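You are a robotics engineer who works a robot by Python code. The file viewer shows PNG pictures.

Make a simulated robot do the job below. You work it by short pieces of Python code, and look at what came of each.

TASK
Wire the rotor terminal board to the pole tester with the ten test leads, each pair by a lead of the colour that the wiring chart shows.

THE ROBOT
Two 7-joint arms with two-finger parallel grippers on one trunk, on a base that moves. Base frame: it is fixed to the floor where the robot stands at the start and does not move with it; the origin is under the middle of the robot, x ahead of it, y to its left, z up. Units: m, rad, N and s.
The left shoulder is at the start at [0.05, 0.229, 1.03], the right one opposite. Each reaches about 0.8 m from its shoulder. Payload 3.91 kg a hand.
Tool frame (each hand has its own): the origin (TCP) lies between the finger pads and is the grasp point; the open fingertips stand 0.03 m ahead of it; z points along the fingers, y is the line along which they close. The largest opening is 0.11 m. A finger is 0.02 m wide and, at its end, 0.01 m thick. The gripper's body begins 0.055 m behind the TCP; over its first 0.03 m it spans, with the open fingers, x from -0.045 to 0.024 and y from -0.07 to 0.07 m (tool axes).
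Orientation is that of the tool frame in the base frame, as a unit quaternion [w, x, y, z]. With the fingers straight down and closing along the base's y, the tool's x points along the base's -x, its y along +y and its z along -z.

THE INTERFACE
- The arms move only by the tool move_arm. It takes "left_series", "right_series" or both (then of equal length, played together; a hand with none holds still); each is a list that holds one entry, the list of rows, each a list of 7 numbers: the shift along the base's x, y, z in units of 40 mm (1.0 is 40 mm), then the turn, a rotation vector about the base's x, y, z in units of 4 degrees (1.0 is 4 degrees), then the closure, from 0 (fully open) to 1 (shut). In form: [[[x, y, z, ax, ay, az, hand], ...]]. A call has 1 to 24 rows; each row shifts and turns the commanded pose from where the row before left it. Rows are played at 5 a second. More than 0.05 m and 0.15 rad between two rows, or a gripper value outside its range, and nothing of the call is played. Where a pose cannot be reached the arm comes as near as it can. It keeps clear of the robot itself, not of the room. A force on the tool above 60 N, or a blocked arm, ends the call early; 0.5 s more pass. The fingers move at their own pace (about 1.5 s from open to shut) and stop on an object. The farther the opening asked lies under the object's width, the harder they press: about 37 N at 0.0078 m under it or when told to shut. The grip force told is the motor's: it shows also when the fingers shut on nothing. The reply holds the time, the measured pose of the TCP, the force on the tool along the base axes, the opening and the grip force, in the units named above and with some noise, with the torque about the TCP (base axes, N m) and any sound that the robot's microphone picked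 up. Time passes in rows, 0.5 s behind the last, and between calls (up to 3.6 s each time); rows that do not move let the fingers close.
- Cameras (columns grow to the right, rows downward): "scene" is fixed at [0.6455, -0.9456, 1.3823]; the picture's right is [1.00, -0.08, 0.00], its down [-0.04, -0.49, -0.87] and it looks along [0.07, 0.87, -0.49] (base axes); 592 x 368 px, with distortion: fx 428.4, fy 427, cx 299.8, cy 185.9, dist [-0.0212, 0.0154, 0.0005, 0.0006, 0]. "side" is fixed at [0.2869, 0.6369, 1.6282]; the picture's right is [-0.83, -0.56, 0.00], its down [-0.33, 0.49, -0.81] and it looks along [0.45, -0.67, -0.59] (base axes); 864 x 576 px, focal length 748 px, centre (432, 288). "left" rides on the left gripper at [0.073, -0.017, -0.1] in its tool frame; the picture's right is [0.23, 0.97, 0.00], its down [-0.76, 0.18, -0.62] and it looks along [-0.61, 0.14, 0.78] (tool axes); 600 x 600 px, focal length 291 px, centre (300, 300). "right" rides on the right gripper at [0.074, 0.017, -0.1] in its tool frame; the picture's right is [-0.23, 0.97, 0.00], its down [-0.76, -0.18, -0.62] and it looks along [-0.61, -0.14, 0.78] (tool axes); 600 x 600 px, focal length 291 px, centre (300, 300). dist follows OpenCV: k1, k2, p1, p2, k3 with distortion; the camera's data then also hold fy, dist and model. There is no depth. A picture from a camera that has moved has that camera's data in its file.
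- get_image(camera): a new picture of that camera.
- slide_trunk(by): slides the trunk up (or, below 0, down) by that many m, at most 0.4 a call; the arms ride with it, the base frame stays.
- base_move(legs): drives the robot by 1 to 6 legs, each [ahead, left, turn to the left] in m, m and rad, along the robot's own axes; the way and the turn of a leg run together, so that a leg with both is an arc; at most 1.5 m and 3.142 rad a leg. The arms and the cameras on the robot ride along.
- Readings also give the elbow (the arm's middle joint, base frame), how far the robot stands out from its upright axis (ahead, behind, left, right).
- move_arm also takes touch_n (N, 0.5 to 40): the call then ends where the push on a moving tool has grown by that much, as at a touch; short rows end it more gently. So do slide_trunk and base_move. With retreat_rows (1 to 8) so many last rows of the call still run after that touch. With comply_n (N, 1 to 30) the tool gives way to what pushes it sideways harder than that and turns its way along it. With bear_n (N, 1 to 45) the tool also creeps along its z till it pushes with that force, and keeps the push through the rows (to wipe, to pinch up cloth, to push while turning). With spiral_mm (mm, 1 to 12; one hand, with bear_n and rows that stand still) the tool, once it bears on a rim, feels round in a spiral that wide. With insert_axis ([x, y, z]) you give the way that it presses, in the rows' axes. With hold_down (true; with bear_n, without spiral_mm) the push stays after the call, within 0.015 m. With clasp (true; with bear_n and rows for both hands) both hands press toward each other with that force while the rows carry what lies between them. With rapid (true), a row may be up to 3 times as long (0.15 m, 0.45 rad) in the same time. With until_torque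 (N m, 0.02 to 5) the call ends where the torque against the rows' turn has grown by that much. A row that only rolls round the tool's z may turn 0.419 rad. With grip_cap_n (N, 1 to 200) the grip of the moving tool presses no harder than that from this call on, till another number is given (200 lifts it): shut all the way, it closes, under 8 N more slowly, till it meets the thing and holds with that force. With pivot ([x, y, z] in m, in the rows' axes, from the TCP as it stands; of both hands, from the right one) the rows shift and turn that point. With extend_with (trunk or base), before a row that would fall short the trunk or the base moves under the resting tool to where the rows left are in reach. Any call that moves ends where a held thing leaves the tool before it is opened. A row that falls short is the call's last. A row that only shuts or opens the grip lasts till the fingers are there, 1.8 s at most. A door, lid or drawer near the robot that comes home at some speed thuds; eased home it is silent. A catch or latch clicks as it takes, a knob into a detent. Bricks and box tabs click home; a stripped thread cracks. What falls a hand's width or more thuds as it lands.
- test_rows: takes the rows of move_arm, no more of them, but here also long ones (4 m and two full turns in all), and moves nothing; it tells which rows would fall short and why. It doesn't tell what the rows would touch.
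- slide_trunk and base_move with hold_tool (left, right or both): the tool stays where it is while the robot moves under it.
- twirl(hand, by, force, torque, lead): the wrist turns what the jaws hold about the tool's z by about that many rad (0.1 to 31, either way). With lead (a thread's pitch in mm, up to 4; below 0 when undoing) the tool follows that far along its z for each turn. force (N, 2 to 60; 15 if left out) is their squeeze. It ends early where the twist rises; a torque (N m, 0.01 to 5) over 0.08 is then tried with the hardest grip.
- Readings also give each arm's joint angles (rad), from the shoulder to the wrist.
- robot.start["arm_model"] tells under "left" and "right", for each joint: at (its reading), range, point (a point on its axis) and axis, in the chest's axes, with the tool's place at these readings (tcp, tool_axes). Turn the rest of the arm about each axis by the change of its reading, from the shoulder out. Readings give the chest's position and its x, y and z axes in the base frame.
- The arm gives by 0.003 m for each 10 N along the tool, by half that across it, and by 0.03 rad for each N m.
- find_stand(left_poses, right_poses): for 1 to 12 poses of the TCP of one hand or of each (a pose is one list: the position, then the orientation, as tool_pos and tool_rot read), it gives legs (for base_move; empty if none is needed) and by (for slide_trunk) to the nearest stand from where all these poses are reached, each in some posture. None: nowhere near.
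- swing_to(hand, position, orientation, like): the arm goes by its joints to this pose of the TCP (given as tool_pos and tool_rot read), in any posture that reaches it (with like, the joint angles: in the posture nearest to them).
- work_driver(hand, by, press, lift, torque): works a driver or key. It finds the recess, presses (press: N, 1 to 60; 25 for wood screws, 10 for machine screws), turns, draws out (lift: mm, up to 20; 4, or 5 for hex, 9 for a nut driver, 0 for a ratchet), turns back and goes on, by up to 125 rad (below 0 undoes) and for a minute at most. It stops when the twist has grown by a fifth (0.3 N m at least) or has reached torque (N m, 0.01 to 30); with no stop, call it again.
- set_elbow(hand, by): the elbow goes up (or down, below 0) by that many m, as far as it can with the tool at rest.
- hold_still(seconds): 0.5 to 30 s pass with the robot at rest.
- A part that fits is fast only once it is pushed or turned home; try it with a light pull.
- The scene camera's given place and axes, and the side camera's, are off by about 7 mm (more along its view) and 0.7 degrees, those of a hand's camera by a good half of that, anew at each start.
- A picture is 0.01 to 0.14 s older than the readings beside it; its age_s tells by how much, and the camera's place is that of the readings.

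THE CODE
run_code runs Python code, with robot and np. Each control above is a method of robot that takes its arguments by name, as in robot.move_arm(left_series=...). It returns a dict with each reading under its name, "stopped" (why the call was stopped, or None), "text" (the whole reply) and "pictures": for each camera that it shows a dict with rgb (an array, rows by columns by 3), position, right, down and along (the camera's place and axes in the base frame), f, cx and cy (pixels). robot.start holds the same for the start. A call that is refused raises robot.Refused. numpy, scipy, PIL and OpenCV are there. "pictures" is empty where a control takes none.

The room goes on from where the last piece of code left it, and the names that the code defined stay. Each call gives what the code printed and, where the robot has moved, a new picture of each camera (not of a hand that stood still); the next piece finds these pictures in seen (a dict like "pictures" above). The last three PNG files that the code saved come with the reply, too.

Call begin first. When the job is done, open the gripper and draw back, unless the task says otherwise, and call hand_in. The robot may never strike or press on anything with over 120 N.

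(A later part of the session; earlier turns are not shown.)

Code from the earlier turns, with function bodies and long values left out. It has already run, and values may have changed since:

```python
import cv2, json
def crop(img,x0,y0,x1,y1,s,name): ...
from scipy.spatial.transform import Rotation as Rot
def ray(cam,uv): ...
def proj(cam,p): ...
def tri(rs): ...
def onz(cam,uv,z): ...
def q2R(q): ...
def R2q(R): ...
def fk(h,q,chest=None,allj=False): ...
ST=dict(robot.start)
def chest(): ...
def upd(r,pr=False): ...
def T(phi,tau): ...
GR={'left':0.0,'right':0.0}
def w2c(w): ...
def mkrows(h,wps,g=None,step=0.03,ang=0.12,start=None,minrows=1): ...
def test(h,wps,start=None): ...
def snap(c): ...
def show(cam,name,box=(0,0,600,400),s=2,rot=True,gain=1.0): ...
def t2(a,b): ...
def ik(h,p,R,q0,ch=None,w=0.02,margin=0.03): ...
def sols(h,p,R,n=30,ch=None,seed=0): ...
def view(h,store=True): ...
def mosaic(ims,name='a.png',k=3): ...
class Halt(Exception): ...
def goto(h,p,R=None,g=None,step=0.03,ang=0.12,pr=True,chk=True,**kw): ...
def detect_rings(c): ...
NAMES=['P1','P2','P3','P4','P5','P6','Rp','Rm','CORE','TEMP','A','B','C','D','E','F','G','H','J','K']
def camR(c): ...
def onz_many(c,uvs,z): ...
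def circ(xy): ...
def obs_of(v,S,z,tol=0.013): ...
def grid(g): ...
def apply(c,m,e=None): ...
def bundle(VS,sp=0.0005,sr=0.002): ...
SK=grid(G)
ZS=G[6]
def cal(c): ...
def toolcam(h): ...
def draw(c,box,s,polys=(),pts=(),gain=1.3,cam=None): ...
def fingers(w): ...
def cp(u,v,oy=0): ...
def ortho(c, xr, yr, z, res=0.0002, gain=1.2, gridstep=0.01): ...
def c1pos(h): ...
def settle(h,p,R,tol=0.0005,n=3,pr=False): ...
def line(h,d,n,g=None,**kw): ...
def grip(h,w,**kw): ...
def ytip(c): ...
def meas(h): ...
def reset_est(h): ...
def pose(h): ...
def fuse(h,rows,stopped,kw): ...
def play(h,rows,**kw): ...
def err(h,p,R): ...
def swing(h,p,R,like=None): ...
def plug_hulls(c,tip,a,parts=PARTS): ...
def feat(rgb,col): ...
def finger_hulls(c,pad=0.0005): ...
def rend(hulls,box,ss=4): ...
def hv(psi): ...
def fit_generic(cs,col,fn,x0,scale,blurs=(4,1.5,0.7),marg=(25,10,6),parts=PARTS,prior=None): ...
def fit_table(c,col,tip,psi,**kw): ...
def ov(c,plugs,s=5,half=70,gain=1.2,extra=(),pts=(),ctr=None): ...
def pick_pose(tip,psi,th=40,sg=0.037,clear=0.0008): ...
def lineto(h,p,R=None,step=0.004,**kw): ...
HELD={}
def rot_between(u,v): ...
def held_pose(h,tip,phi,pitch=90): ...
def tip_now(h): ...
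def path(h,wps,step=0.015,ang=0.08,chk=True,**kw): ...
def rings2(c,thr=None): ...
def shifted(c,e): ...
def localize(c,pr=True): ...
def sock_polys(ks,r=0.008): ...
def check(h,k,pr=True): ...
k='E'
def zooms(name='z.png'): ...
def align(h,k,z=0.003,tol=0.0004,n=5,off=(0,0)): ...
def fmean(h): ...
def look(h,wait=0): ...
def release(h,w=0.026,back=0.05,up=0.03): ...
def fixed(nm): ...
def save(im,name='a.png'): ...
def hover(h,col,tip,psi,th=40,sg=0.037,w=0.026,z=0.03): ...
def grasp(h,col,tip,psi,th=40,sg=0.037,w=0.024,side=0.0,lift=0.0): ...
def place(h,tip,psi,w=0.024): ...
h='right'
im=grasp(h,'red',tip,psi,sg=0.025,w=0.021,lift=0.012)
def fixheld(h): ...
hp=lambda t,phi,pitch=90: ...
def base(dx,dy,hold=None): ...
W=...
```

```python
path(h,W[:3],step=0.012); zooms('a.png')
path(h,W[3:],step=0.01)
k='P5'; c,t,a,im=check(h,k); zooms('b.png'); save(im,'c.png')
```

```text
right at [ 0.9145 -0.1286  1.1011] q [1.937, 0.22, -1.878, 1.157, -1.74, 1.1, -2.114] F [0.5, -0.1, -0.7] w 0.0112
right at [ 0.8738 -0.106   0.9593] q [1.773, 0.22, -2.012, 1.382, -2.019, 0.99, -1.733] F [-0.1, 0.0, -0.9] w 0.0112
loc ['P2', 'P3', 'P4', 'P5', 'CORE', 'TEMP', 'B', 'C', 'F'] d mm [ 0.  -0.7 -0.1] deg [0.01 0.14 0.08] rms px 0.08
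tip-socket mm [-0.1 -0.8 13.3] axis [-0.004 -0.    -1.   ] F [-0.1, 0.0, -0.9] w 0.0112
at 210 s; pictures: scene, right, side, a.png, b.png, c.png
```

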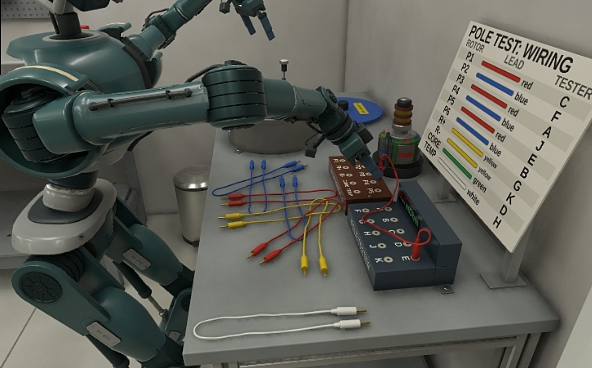

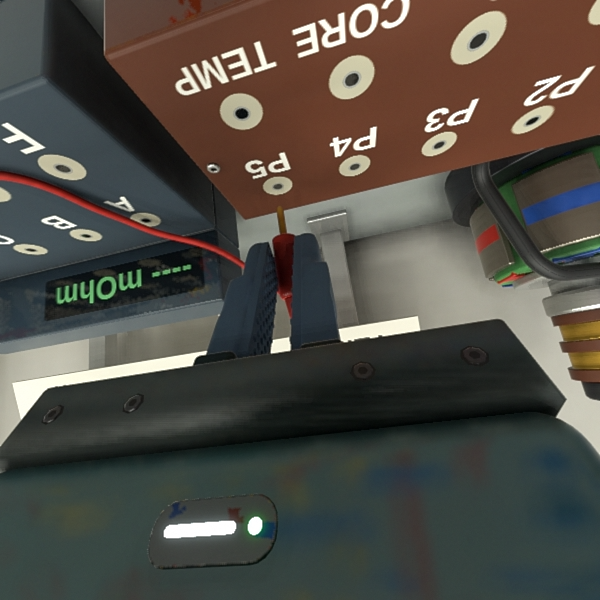

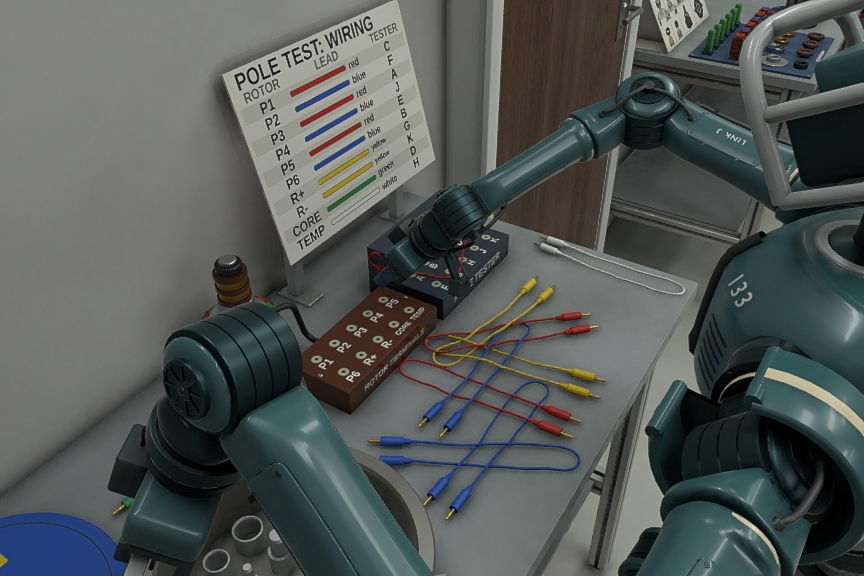

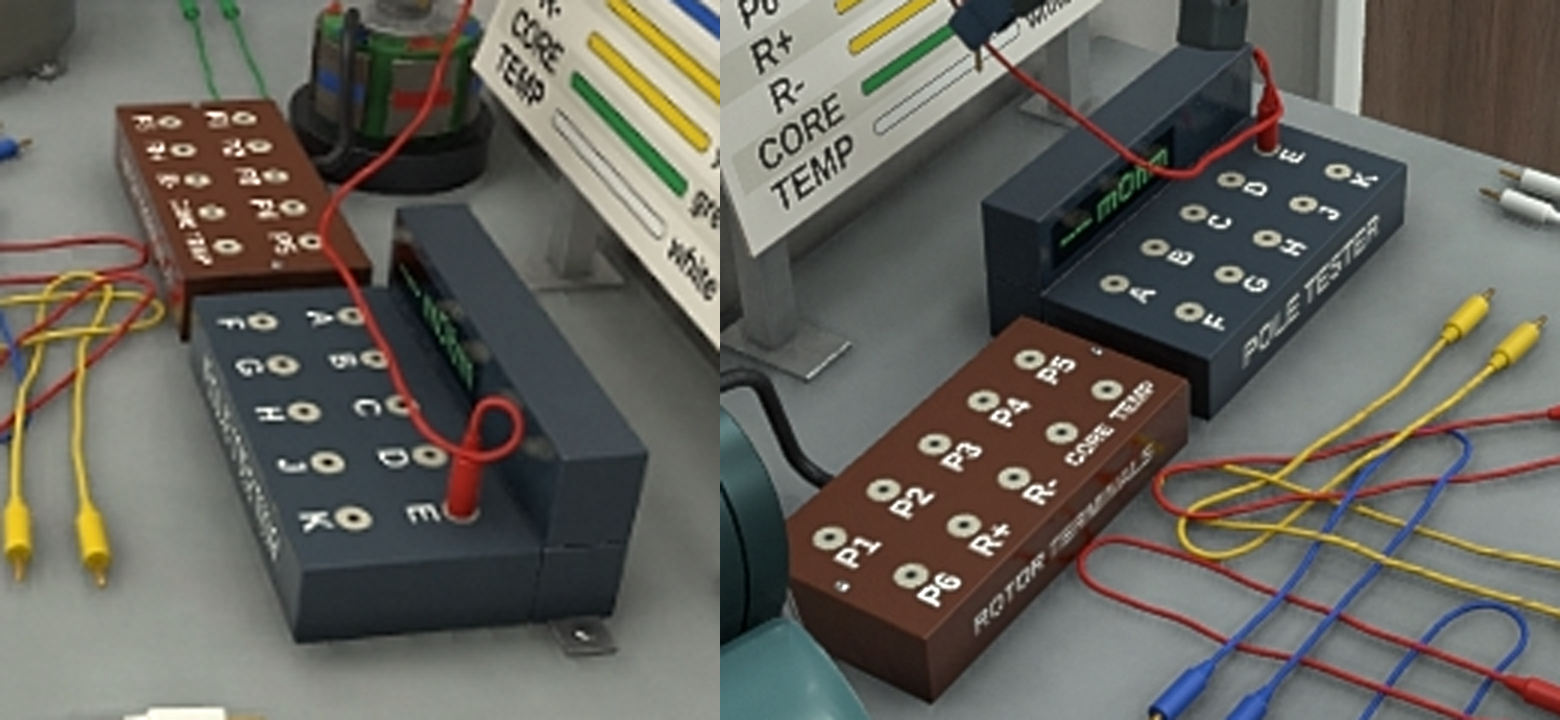

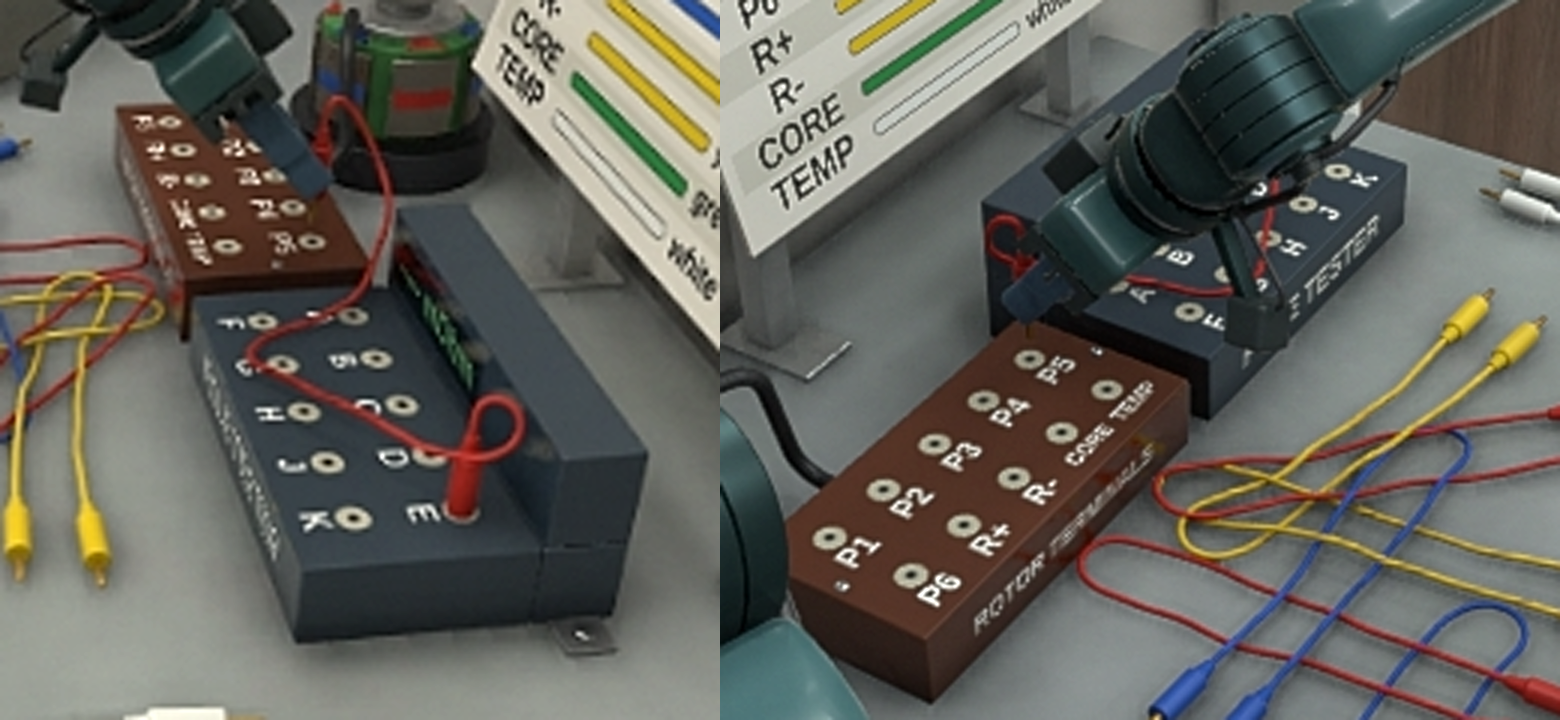

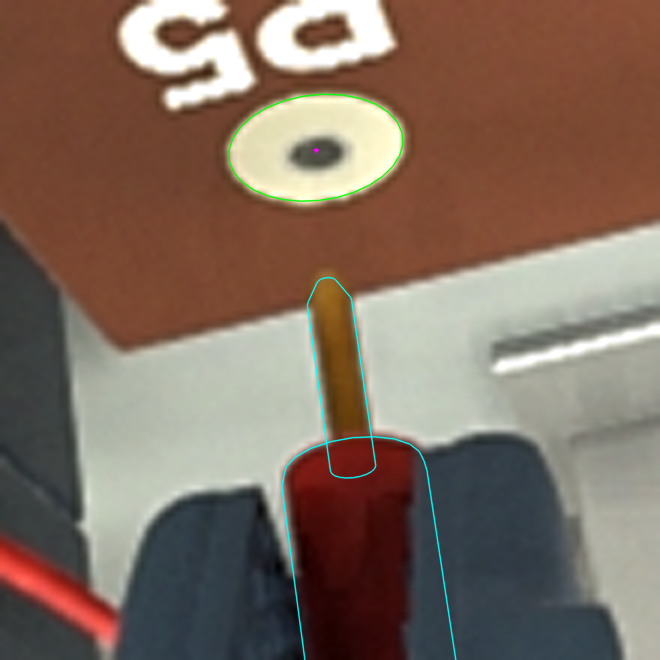

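```python
BIAS={'right':(0.0007,-0.0002),'left':(0.0,0.0)}
DONE={'E':'red'}
def azim(h):
    z=pose(h)[1][:,2]; return np.degrees(np.arctan2(z[1],z[0]))
def insert(h,k,extra=(0,0)):
    ph=azim(h); off=(BIAS[h][0]*hv(ph)+BIAS[h][1]*hv(ph+90))[:2]+np.array(extra)
    c,t,a,im1=align(h,k,off=off,tol=0.0005,n=4)
    r=line(h,[0,0,-0.008],10,touch_n=4)
    c,t,a,im2=check(h,k,False); print('  entry',((t-SK[k])*1000).round(1),ST[h+'_force'])
    if t[2]-ZS>-0.003:
        save(np.hstack([im1,im2]),'i.png'); line(h,[0,0,0.005],3); raise Halt('pin did not enter')
    snapped=False
    for i in range(16):
        r=line(h,[0,0,-0.002],2); F=np.array(ST[h+'_force']); snapped|='snap' in r['text']
        if F[2]>14.5 or np.linalg.norm(F[:2])>8: break
    c,t,a,im3=check(h,k,False); d=t-SK[k]
    print('  end',(d*1000).round(1),'along/lat',round(1000*d@hv(ph),1),round(1000*d@hv(ph+90),1),'F',F,'snap',snapped,'steps',i+1)
    save(np.hstack([im1,im2,im3]),'i.png')
    if not snapped or abs(d[2]+0.018)>0.0012: raise Halt('not seated?')
    DONE[k]=HELD[h]['col']
insert(h,'P5'); release(h); zooms('a.png')
```

```text
tip-target [-0.8 -0.6 10.3]
  tip-target [-0.1  0.8 -0.1]
  tip-target [ 0.8 -0.6 -0.2]
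  tip-target [-0.1  0.2  0.3]
  entry [ 1.1 -0.3 -4.4] [-0.2, -0.9, 1.0]
   >> heard: snap
  end [  1.1  -0.3 -18. ] along/lat 1.1 -0.3 F [-2.6 -3.5 15. ] snap True steps 11
unloaded [0.0, -1.7, 0.0]
at 227 s; pictures: scene, right, side, i.png, a.png
```

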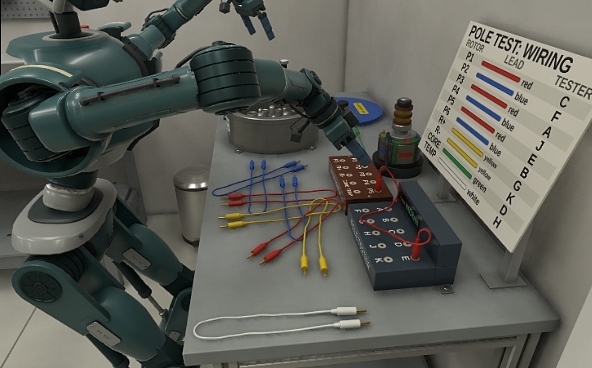

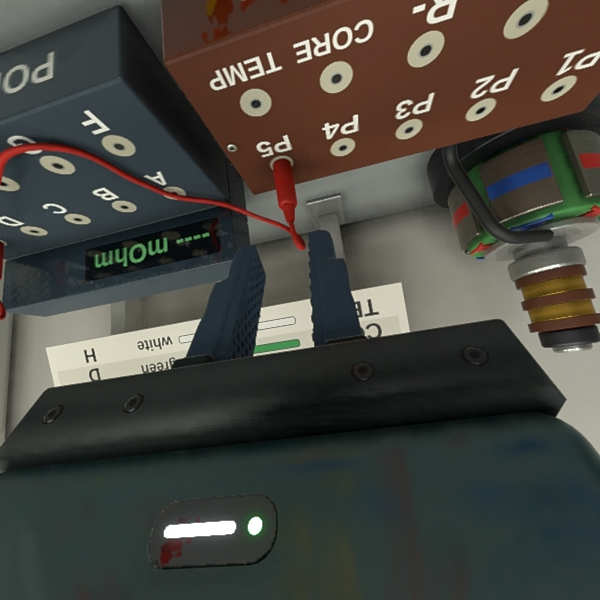

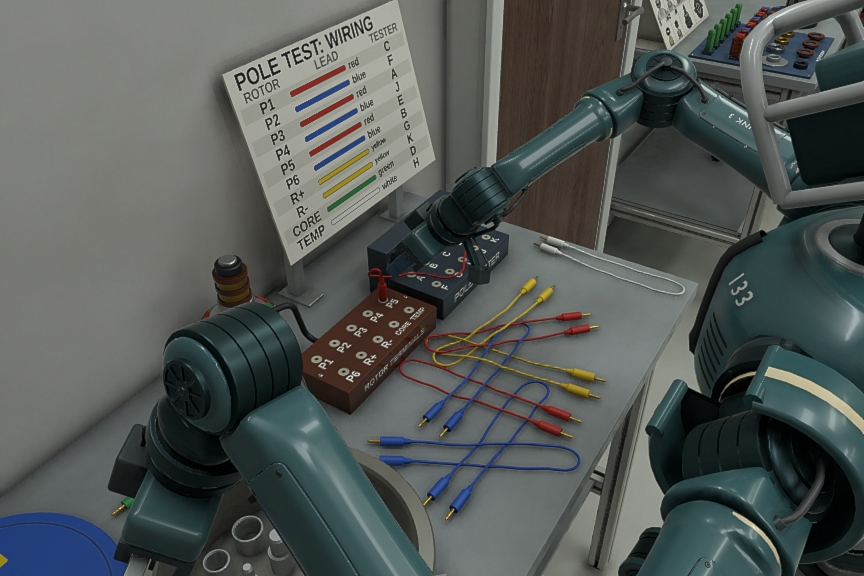

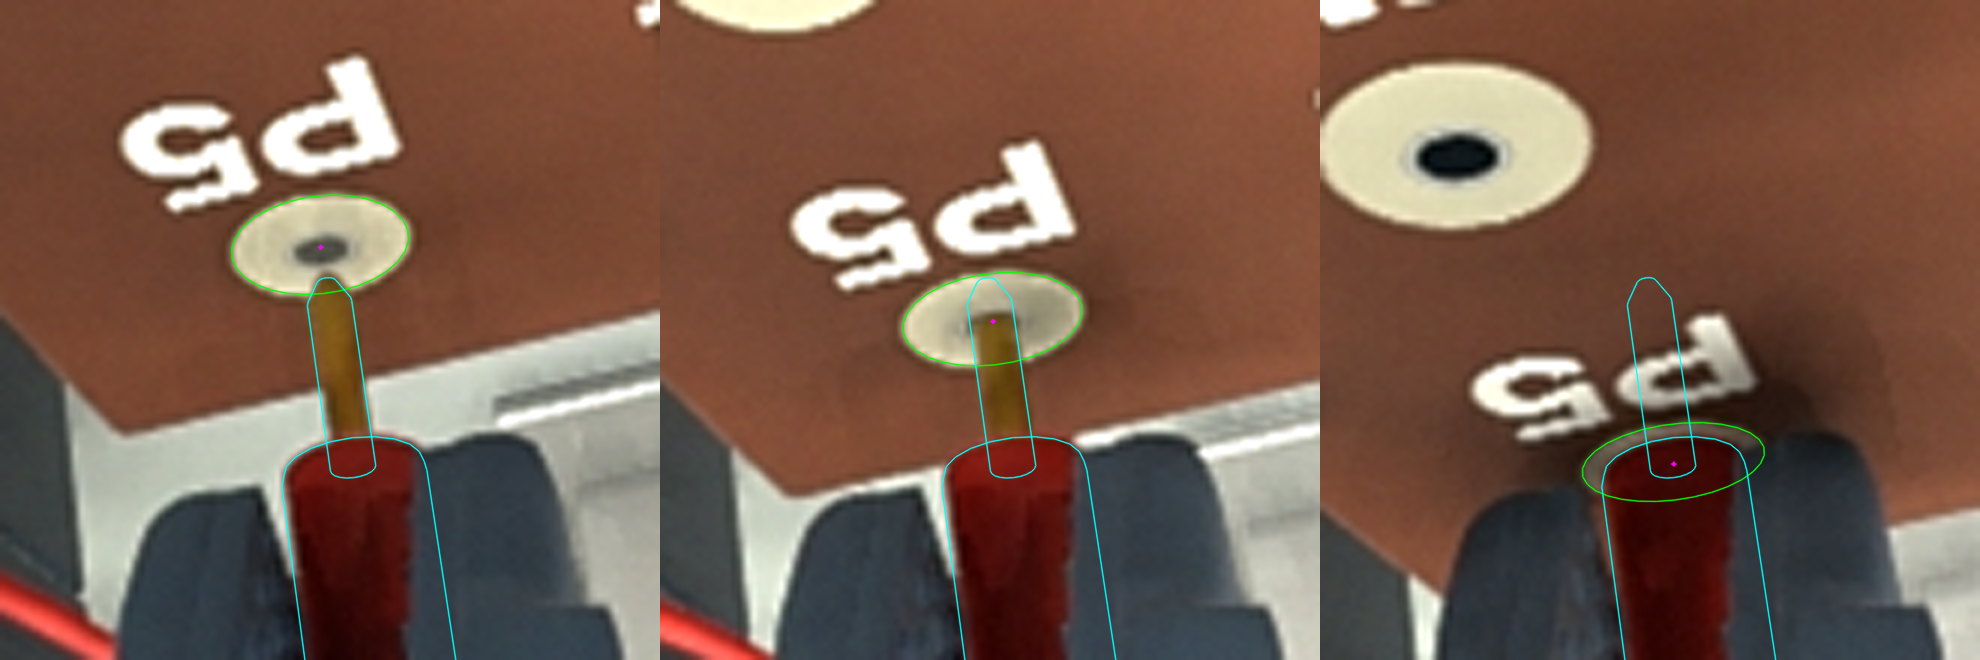

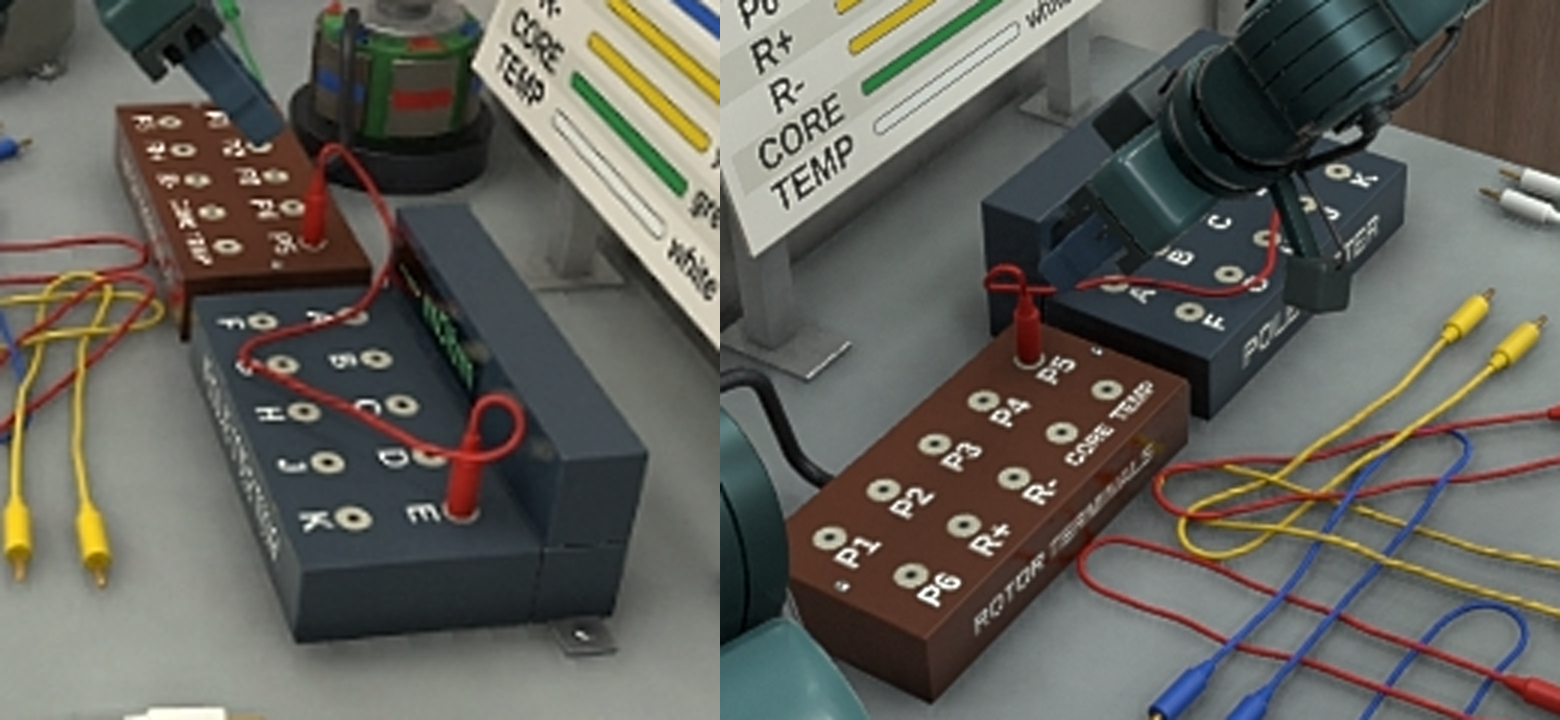

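```python
BIAS['right']=(0.001,-0.0003)
path(h,[([0.80,-0.15,1.04],T(0,30)),([0.72,-0.30,1.10],T(0,10))],step=0.03); grip(h,0.11)
def cmask(c,col):
    im=c['rgb'].astype(np.float32); R,Gn,B=im[...,0],im[...,1],im[...,2]; S=R+Gn+B+20
    if col=='red': f=np.minimum(((R-Gn)/S-0.16)/0.12,(R-70)/25)
    elif col=='yellow': f=((np.minimum(R,Gn)-B)/S-0.12)/0.10
    elif col=='blue': f=np.minimum(((B-Gn)/S-0.09)/0.08,(B-70)/25)
    elif col=='green': f=((Gn-np.maximum(R,B))/S-0.05)/0.07
    else: f=(im.min(2)-135)/25
    return np.clip(f,0,1)
def carve(cs,col,xr,yr,zr,res=0.002,thr=0.3):
    X=np.stack(np.meshgrid(np.arange(*xr,res),np.arange(*yr,res),np.arange(*zr,res),indexing='ij'),-1).reshape(-1,3)
    for c in cs:
        m=cv2.dilate(cmask(c,col),np.ones((2,2),np.uint8)); uv=np.round(proj(c,X)).astype(int); H,Wd=m.shape
        ins=(uv[:,0]>=0)&(uv[:,0]<Wd)&(uv[:,1]>=0)&(uv[:,1]<H); ok=~ins
        if 'w' in c:
            occ=rend(finger_hulls(c,0.002),np.array([0,0,Wd,H]),1)>0; occ[400:]=True; m=np.where(occ,1,m)
        ok[ins]=m[uv[ins,1],uv[ins,0]]>thr; X=X[ok]
    return X
def topmap(sets,xr=(0.76,1.0),yr=(-0.42,0.12),res=0.0004,z0=0.894):
    im=np.full((int((xr[1]-xr[0])/res),int((yr[1]-yr[0])/res),3),235,np.uint8); f=lambda p:(int((yr[1]-p[1])/res),int((xr[1]-p[0])/res))
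    for xx in np.arange(np.ceil(xr[0]/0.02)*0.02,xr[1],0.02): cv2.line(im,f((xx,yr[0])),f((xx,yr[1])),(215,215,215),1); cv2.putText(im,'%.2f'%xx,(2,f((xx,0))[1]+4),0,0.4,(0,0,0),1,cv2.LINE_AA)
    for yy in np.arange(np.ceil(yr[0]/0.04)*0.04,yr[1],0.04): cv2.line(im,f((xr[0],yy)),f((xr[1],yy)),(215,215,215),1); cv2.putText(im,'%.2f'%yy,(f((0,yy))[0]-18,12),0,0.4,(0,0,0),1,cv2.LINE_AA)
    for n in NAMES: cv2.circle(im,f(SK[n]),int(0.008/res),(0,0,0),1,cv2.LINE_AA); cv2.putText(im,n,(f(SK[n])[0]-12,f(SK[n])[1]+36),0,0.5,(0,0,0),1,cv2.LINE_AA)
    for X in sets:
        X=X[np.argsort(X[:,2])]
        cols=cv2.applyColorMap(np.clip((X[:,2]-z0)/0.08*255,0,255).astype(np.uint8)[:,None],cv2.COLORMAP_JET)[:,0,::-1] if len(X) else []
        for p,cl in zip(X,cols): cv2.circle(im,f(p),2,tuple(int(t) for t in cl),-1)
    for i in range(9): cl=cv2.applyColorMap(np.array([[min(255,i*32)]],np.uint8),cv2.COLORMAP_JET)[0,0,::-1]; cv2.putText(im,'%d'%(i*10),(60+i*40,im.shape[0]-8),0,0.6,tuple(int(t) for t in cl),2,cv2.LINE_AA)
    return im
c=localize(look(h,0.5))[0]; cs=[fixed('scene'),fixed('side'),c]
X=carve(cs,'red',(0.80,0.98),(-0.40,-0.08),(0.894,0.99))
save(topmap([X]),'a.png'); zooms('b.png')
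for y in np.arange(-0.36,-0.12,0.02):
    s=X[abs(X[:,1]-y)<0.002]; print(round(y,2),s.mean(0) if len(s) else None,len(s))
```

```text
right at [ 0.7199 -0.2996  1.1   ] q [2.136, 0.86, -1.861, 1.789, -1.323, 1.527, -2.257] F [0.7, 0.0, 0.2] w 0.0252
loc ['P2', 'P3', 'P4', 'Rm', 'CORE', 'TEMP', 'B', 'C', 'D', 'G', 'J', 'K'] d mm [-0.6 -0.  -0.1] deg [-0.    0.02  0.05] rms px 0.04
-0.36 [ 0.9015 -0.36    0.931 ] 50
-0.34 [ 0.878  -0.34    0.9247] 11
-0.32 [ 0.8667 -0.32    0.9222] 9
-0.3 [ 0.8575 -0.3     0.9163] 13
-0.28 [ 0.8469 -0.28    0.9121] 14
-0.26 [ 0.8377 -0.26    0.9063] 6
-0.24 [ 0.8277 -0.24    0.9034] 16
-0.22 [ 0.8338 -0.22    0.897 ] 8
-0.2 [ 0.871 -0.2    0.896] 4
-0.18 [ 0.906  -0.18    0.8958] 11
-0.16 [ 0.9013 -0.16    0.9069] 9
-0.14 [ 0.9    -0.14    0.9234] 37
at 232 s; pictures: scene, right, side, a.png, b.png
```

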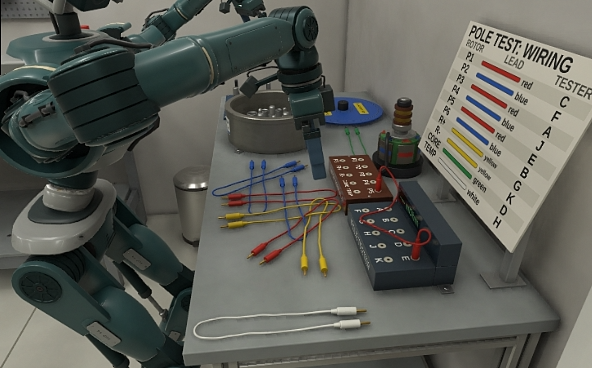

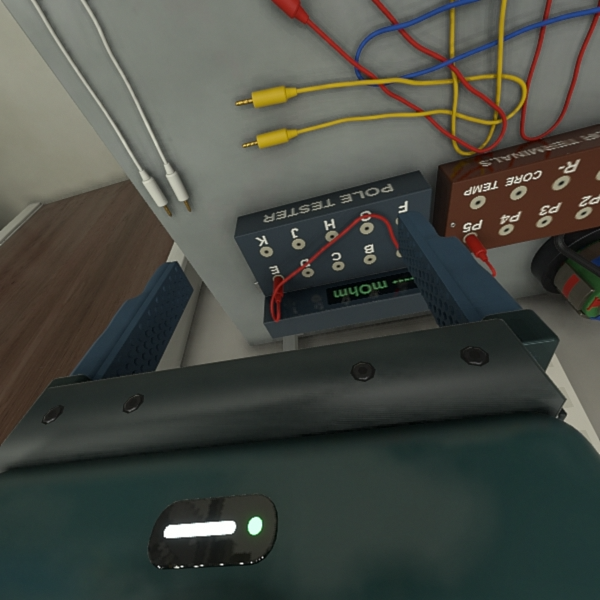

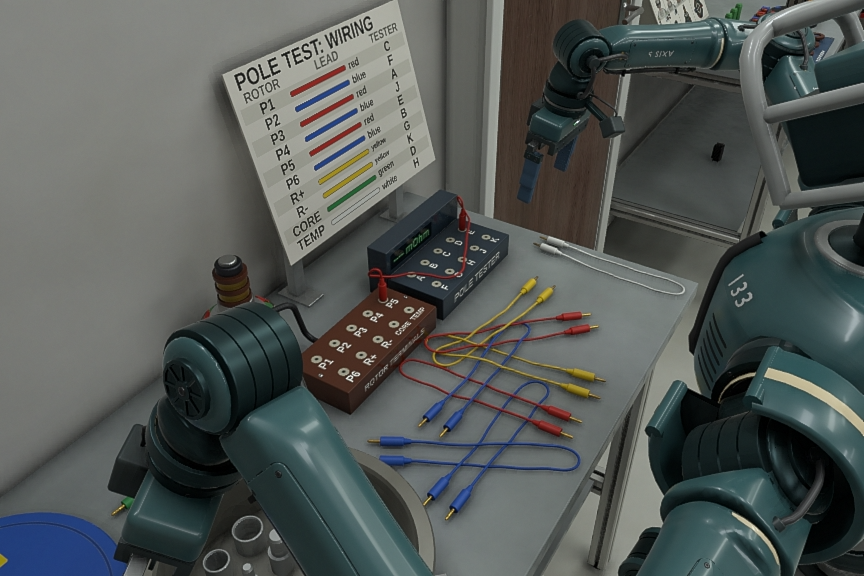

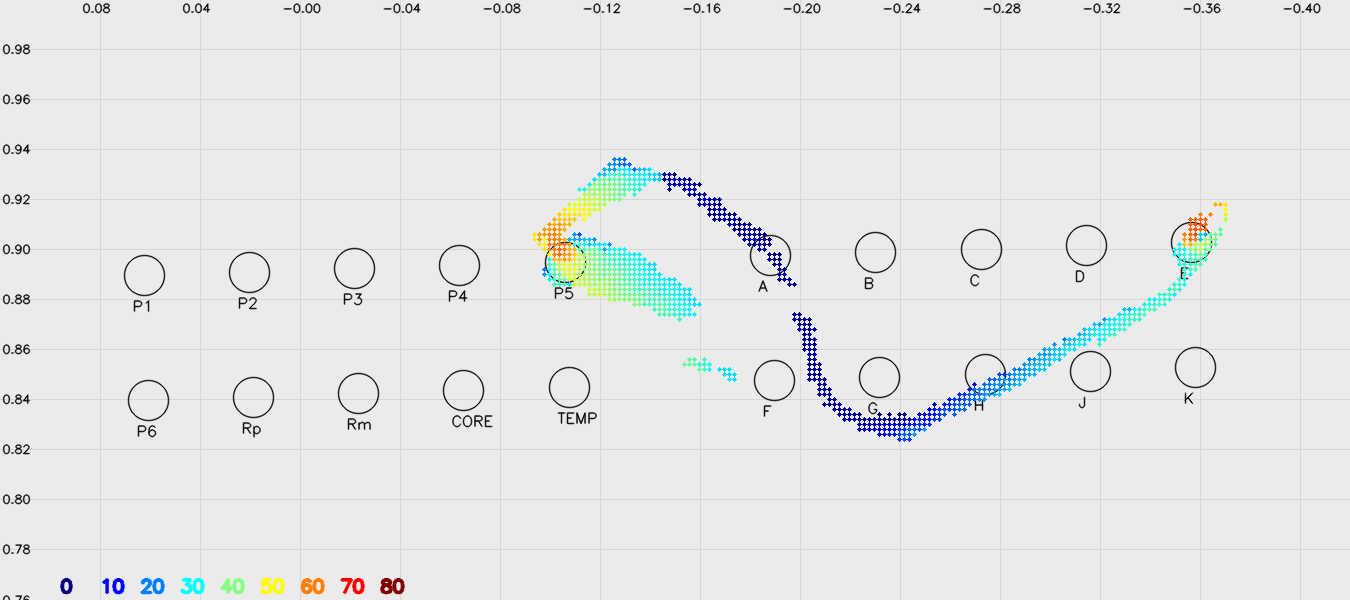

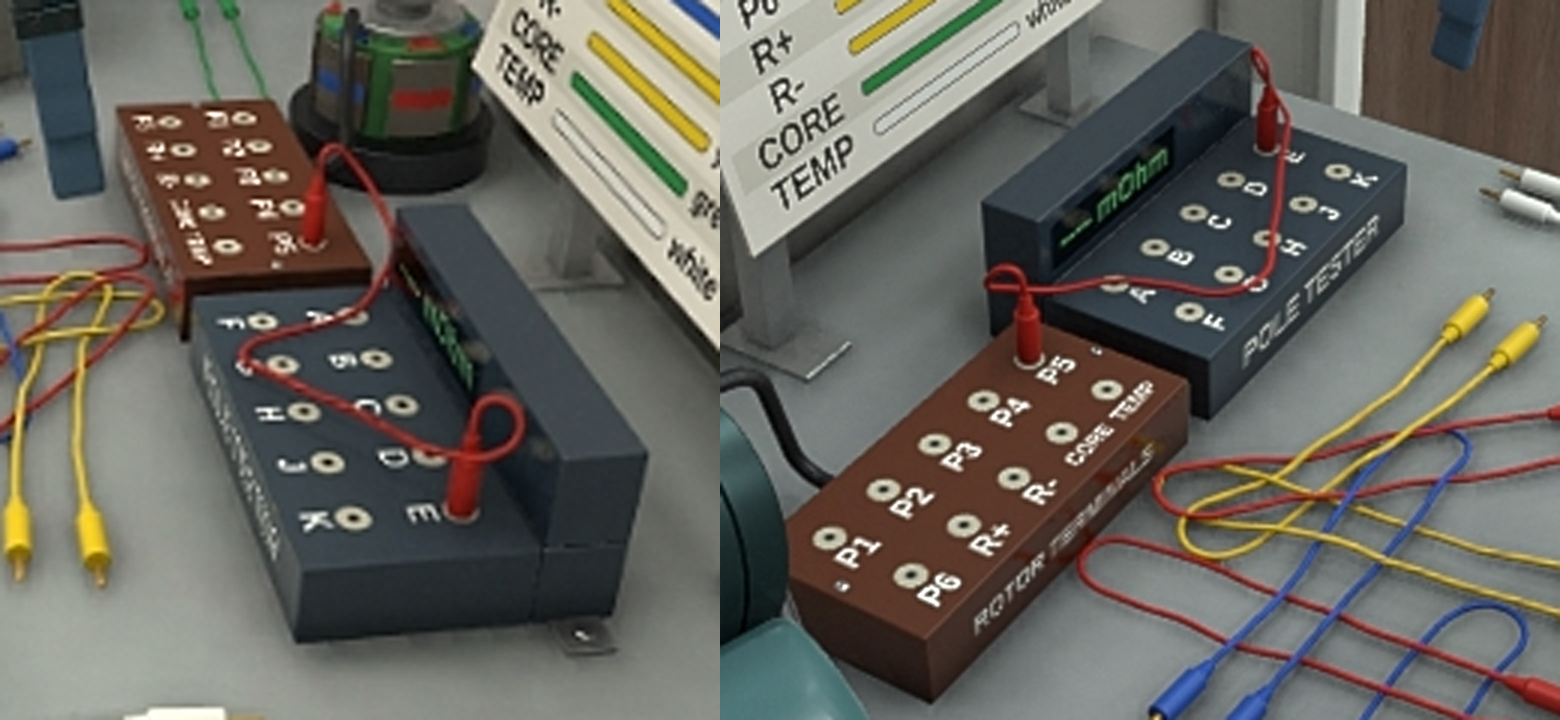

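```python
TIP=np.array([0,0,0.03])
def Ry(d): return Rot.from_euler('y',d,degrees=True).as_matrix()
def fp(p,R): return np.array(p,float)-R@TIP,R
Ra=Ry(-10)@T(-90,0); Rb=Ry(-35)@T(-90,0)
W1=[fp([0.80,-0.26,1.0],Ry(-10)@T(-45,0)),fp([0.829,-0.24,0.935],Ra)]
W2=[fp([0.829,-0.24,0.8975],Ra)]
W3=[fp([0.85,-0.24,0.96],Ra),fp([0.90,-0.245,0.985],Ry(-22)@T(-90,0)),fp([0.96,-0.25,0.975],Rb),fp([0.965,-0.25,0.956],Rb)]
print(test(h,W1+W2+W3))
GR[h]=w2c(0.02)
path(h,W1,step=0.025)
c=localize(look(h,0.5))[0]
save(draw(c,(150,120,450,400),4,[(np.array([[0.829,-0.24,0.8975],[0.829,-0.24,0.935]]),(0,255,0))],[(p,(0,255,255)) for p in X[::7] if -0.3<p[1]<-0.2]))
```

```text
every row is in reach
right at [ 0.8245 -0.2396  0.965 ] q [1.866, 0.492, -2.035, 1.365, -1.37, 1.204, -0.763] F [0.4, 0.3, -0.3] w 0.0201
loc ['B', 'C', 'D', 'F', 'G'] d mm [-0.7 -0.2  0.1] deg [-0.01  0.01  0.12] rms px 0.07
at 236 s; pictures: scene, right, side, a.png
```

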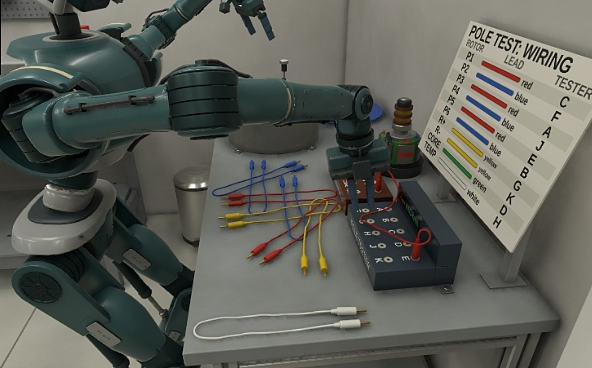

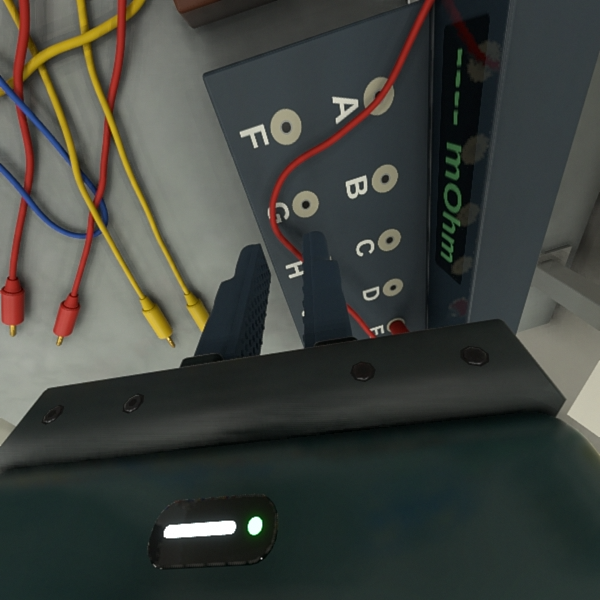

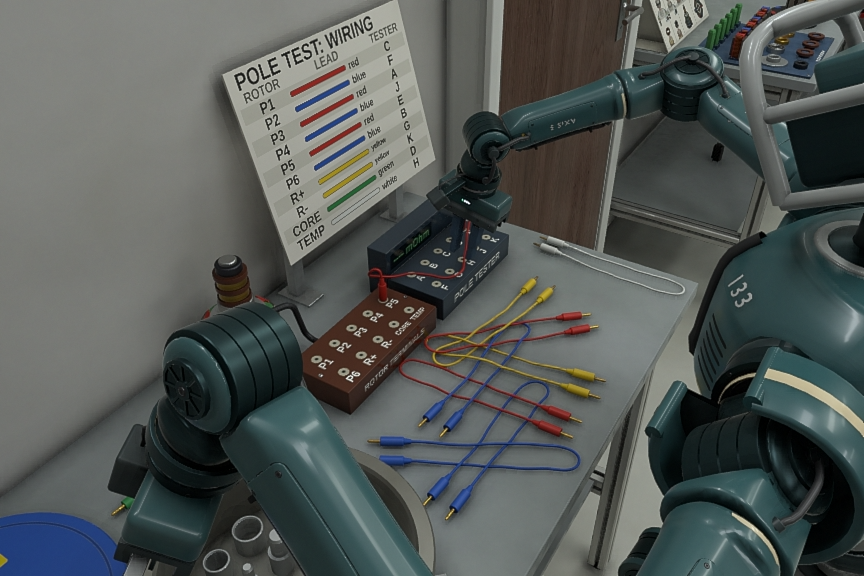

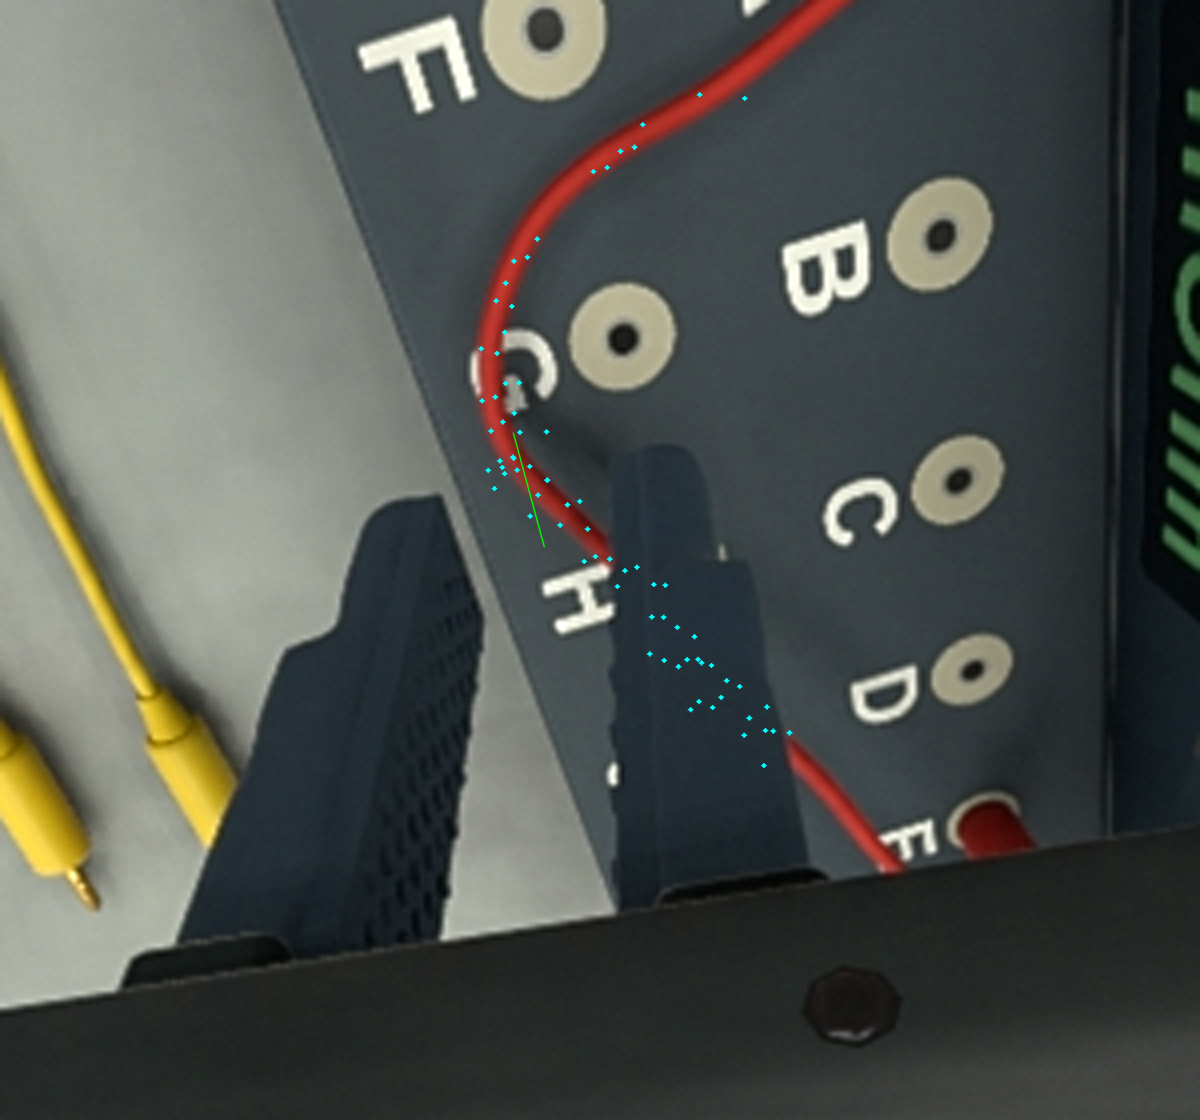

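```python
r=lineto(h,*W2[0],step=0.004,touch_n=3)
grip(h,0.0,grip_cap_n=8); print(ST[h+'_gripper_width'],ST[h+'_grip_force'])
path(h,W3[:2],step=0.008,touch_n=3); zooms('a.png')
path(h,W3[2:],step=0.008,touch_n=3); zooms('b.png')
```

```text
0.0026 24.4
right at [ 0.8883 -0.244   1.0128] q [1.894, 0.449, -2.014, 1.222, -1.454, 1.107, -0.813] F [0.1, 0.5, -0.2] w 0.0032
right at [ 0.9477 -0.2504  0.9802] q [1.78, 0.394, -2.044, 1.079, -1.639, 0.85, -0.771] F [-0.4, 1.0, -0.2] w 0.0032
at 249 s; pictures: scene, right, side, a.png, b.png
```

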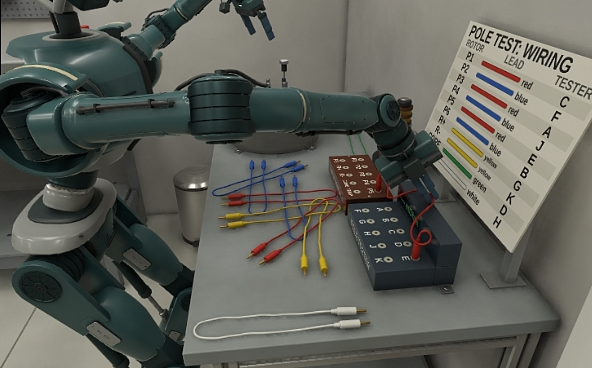

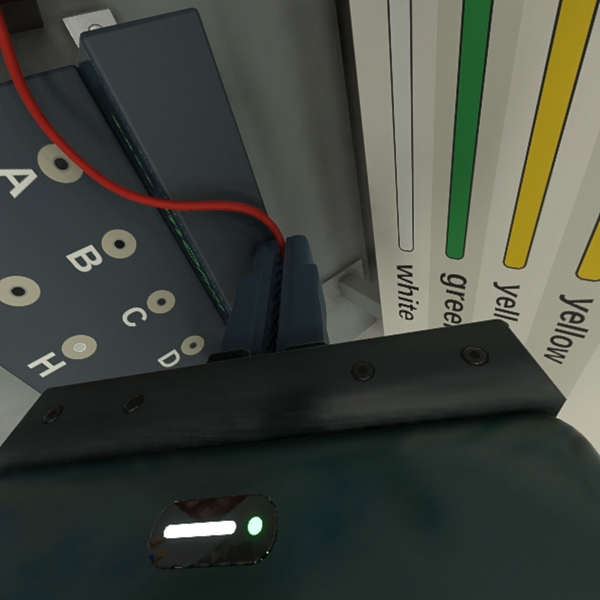

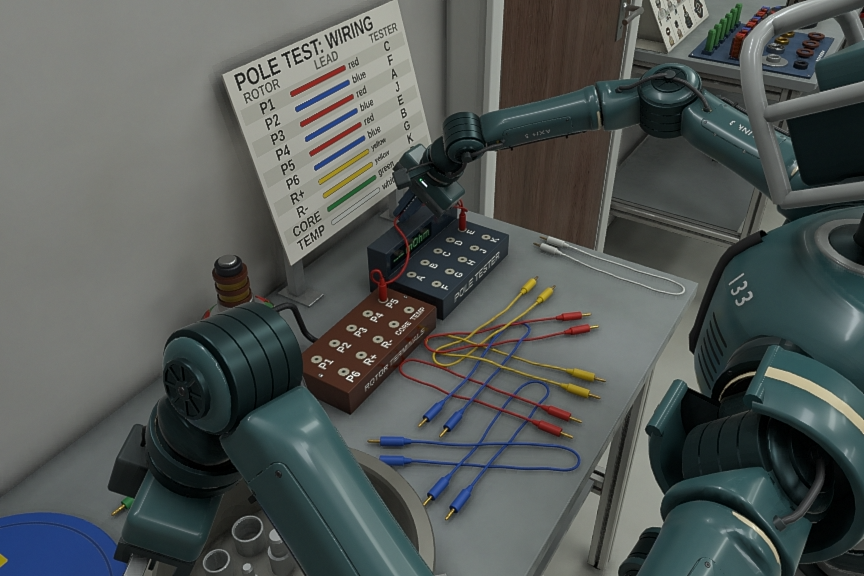

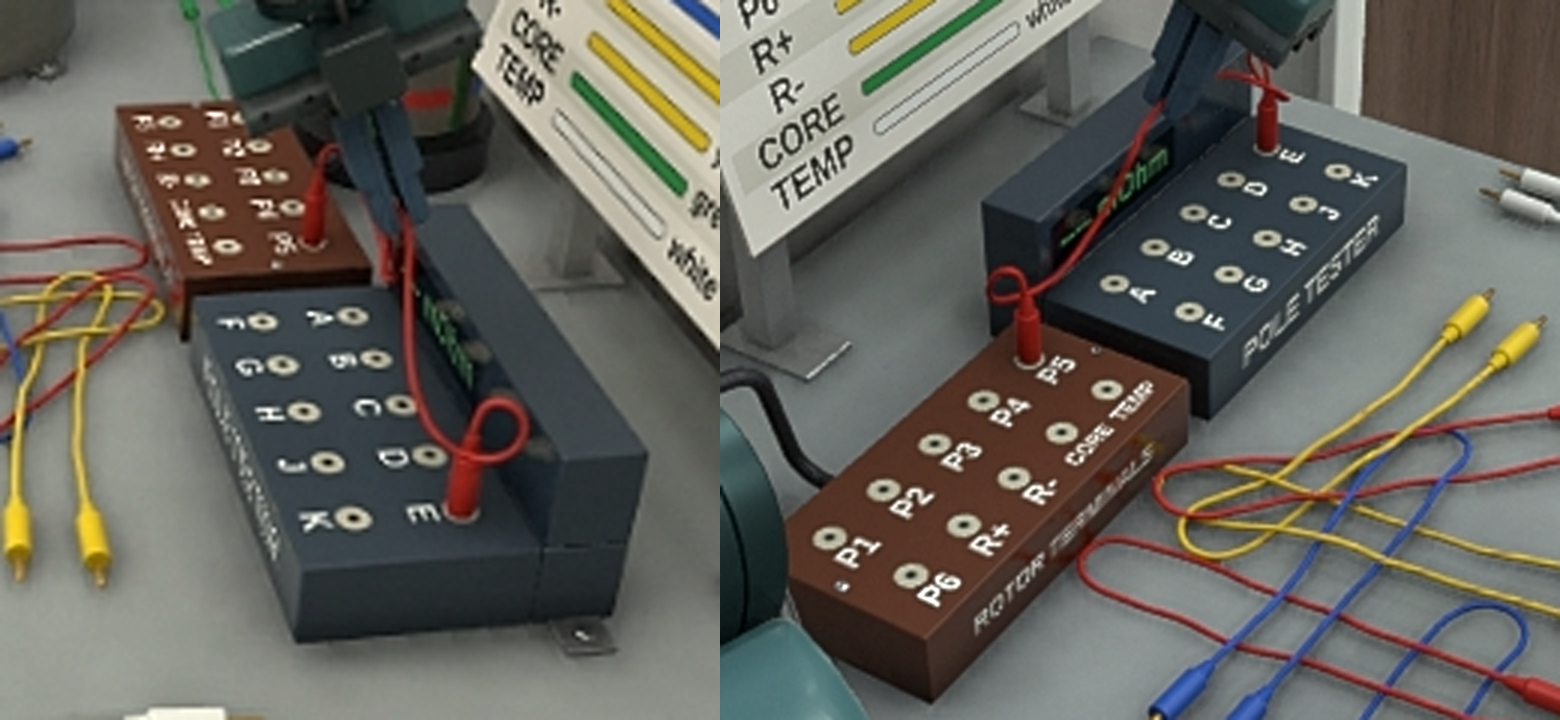

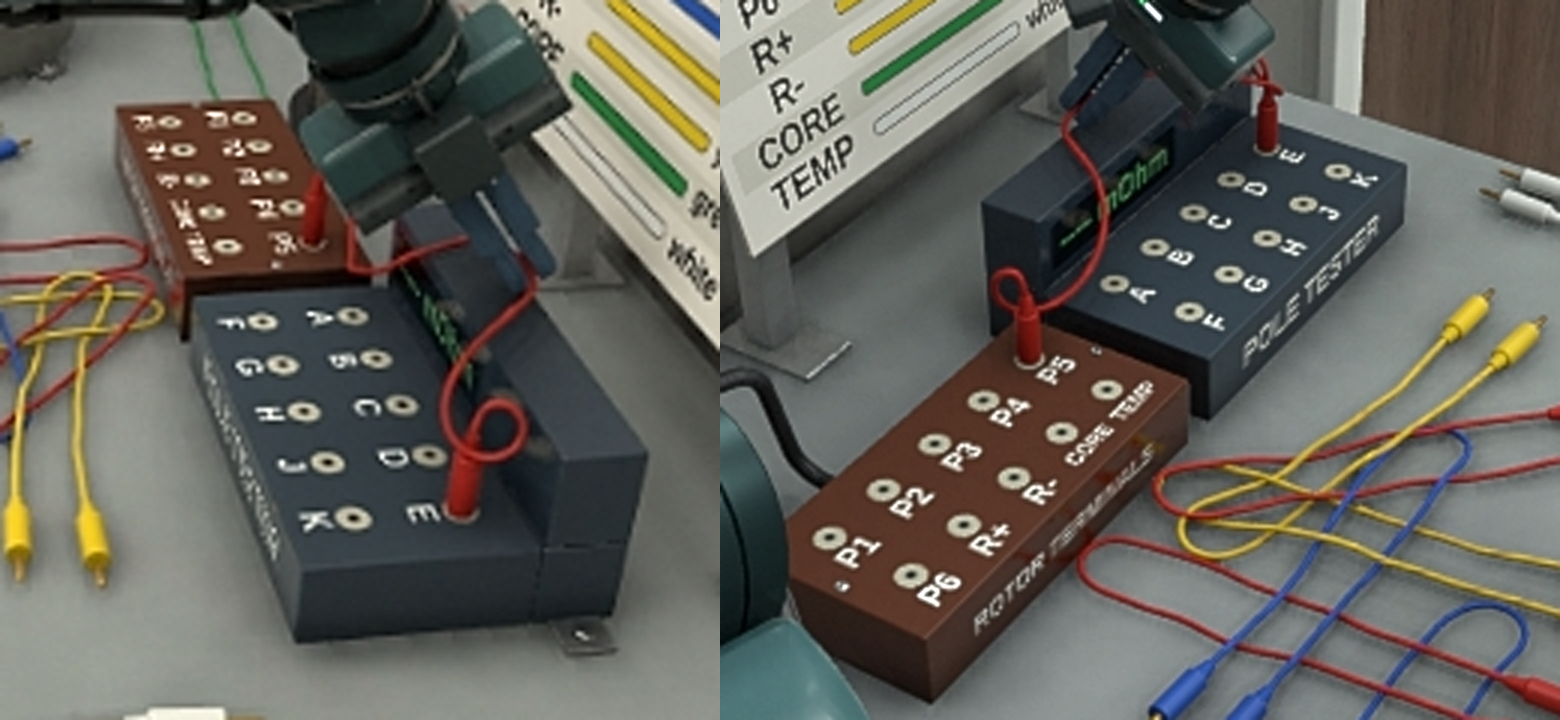

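```python
line(h,[0.012,0,0.0],4,touch_n=3)
grip(h,0.012,grip_cap_n=200)
line(h,[-0.015,0,0.035],6,touch_n=3)
path(h,[fp([0.88,-0.25,1.04],Ry(-20)@T(-90,0)),([0.74,-0.25,1.10],T(-30,10))],step=0.03)
grip(h,0.11)
def survey(h=None,cols=('red',),name='a.png'):
    cs=[fixed('scene'),fixed('side')]
    if h: cs.append(localize(look(h,0.5),False)[0])
    Xs=[carve(cs,col,(0.77,1.0),(-0.42,0.12),(0.896,0.99)) for col in cols]
    save(topmap(Xs),name); return Xs
X,=survey(h); zooms('b.png')
```

```text
right at [ 0.7402 -0.2503  1.1005] q [2.136, 0.635, -1.897, 1.66, -1.299, 1.543, -1.667] F [0.0, 0.2, -0.3] w 0.0125
at 258 s; pictures: scene, right, side, a.png, b.png
```

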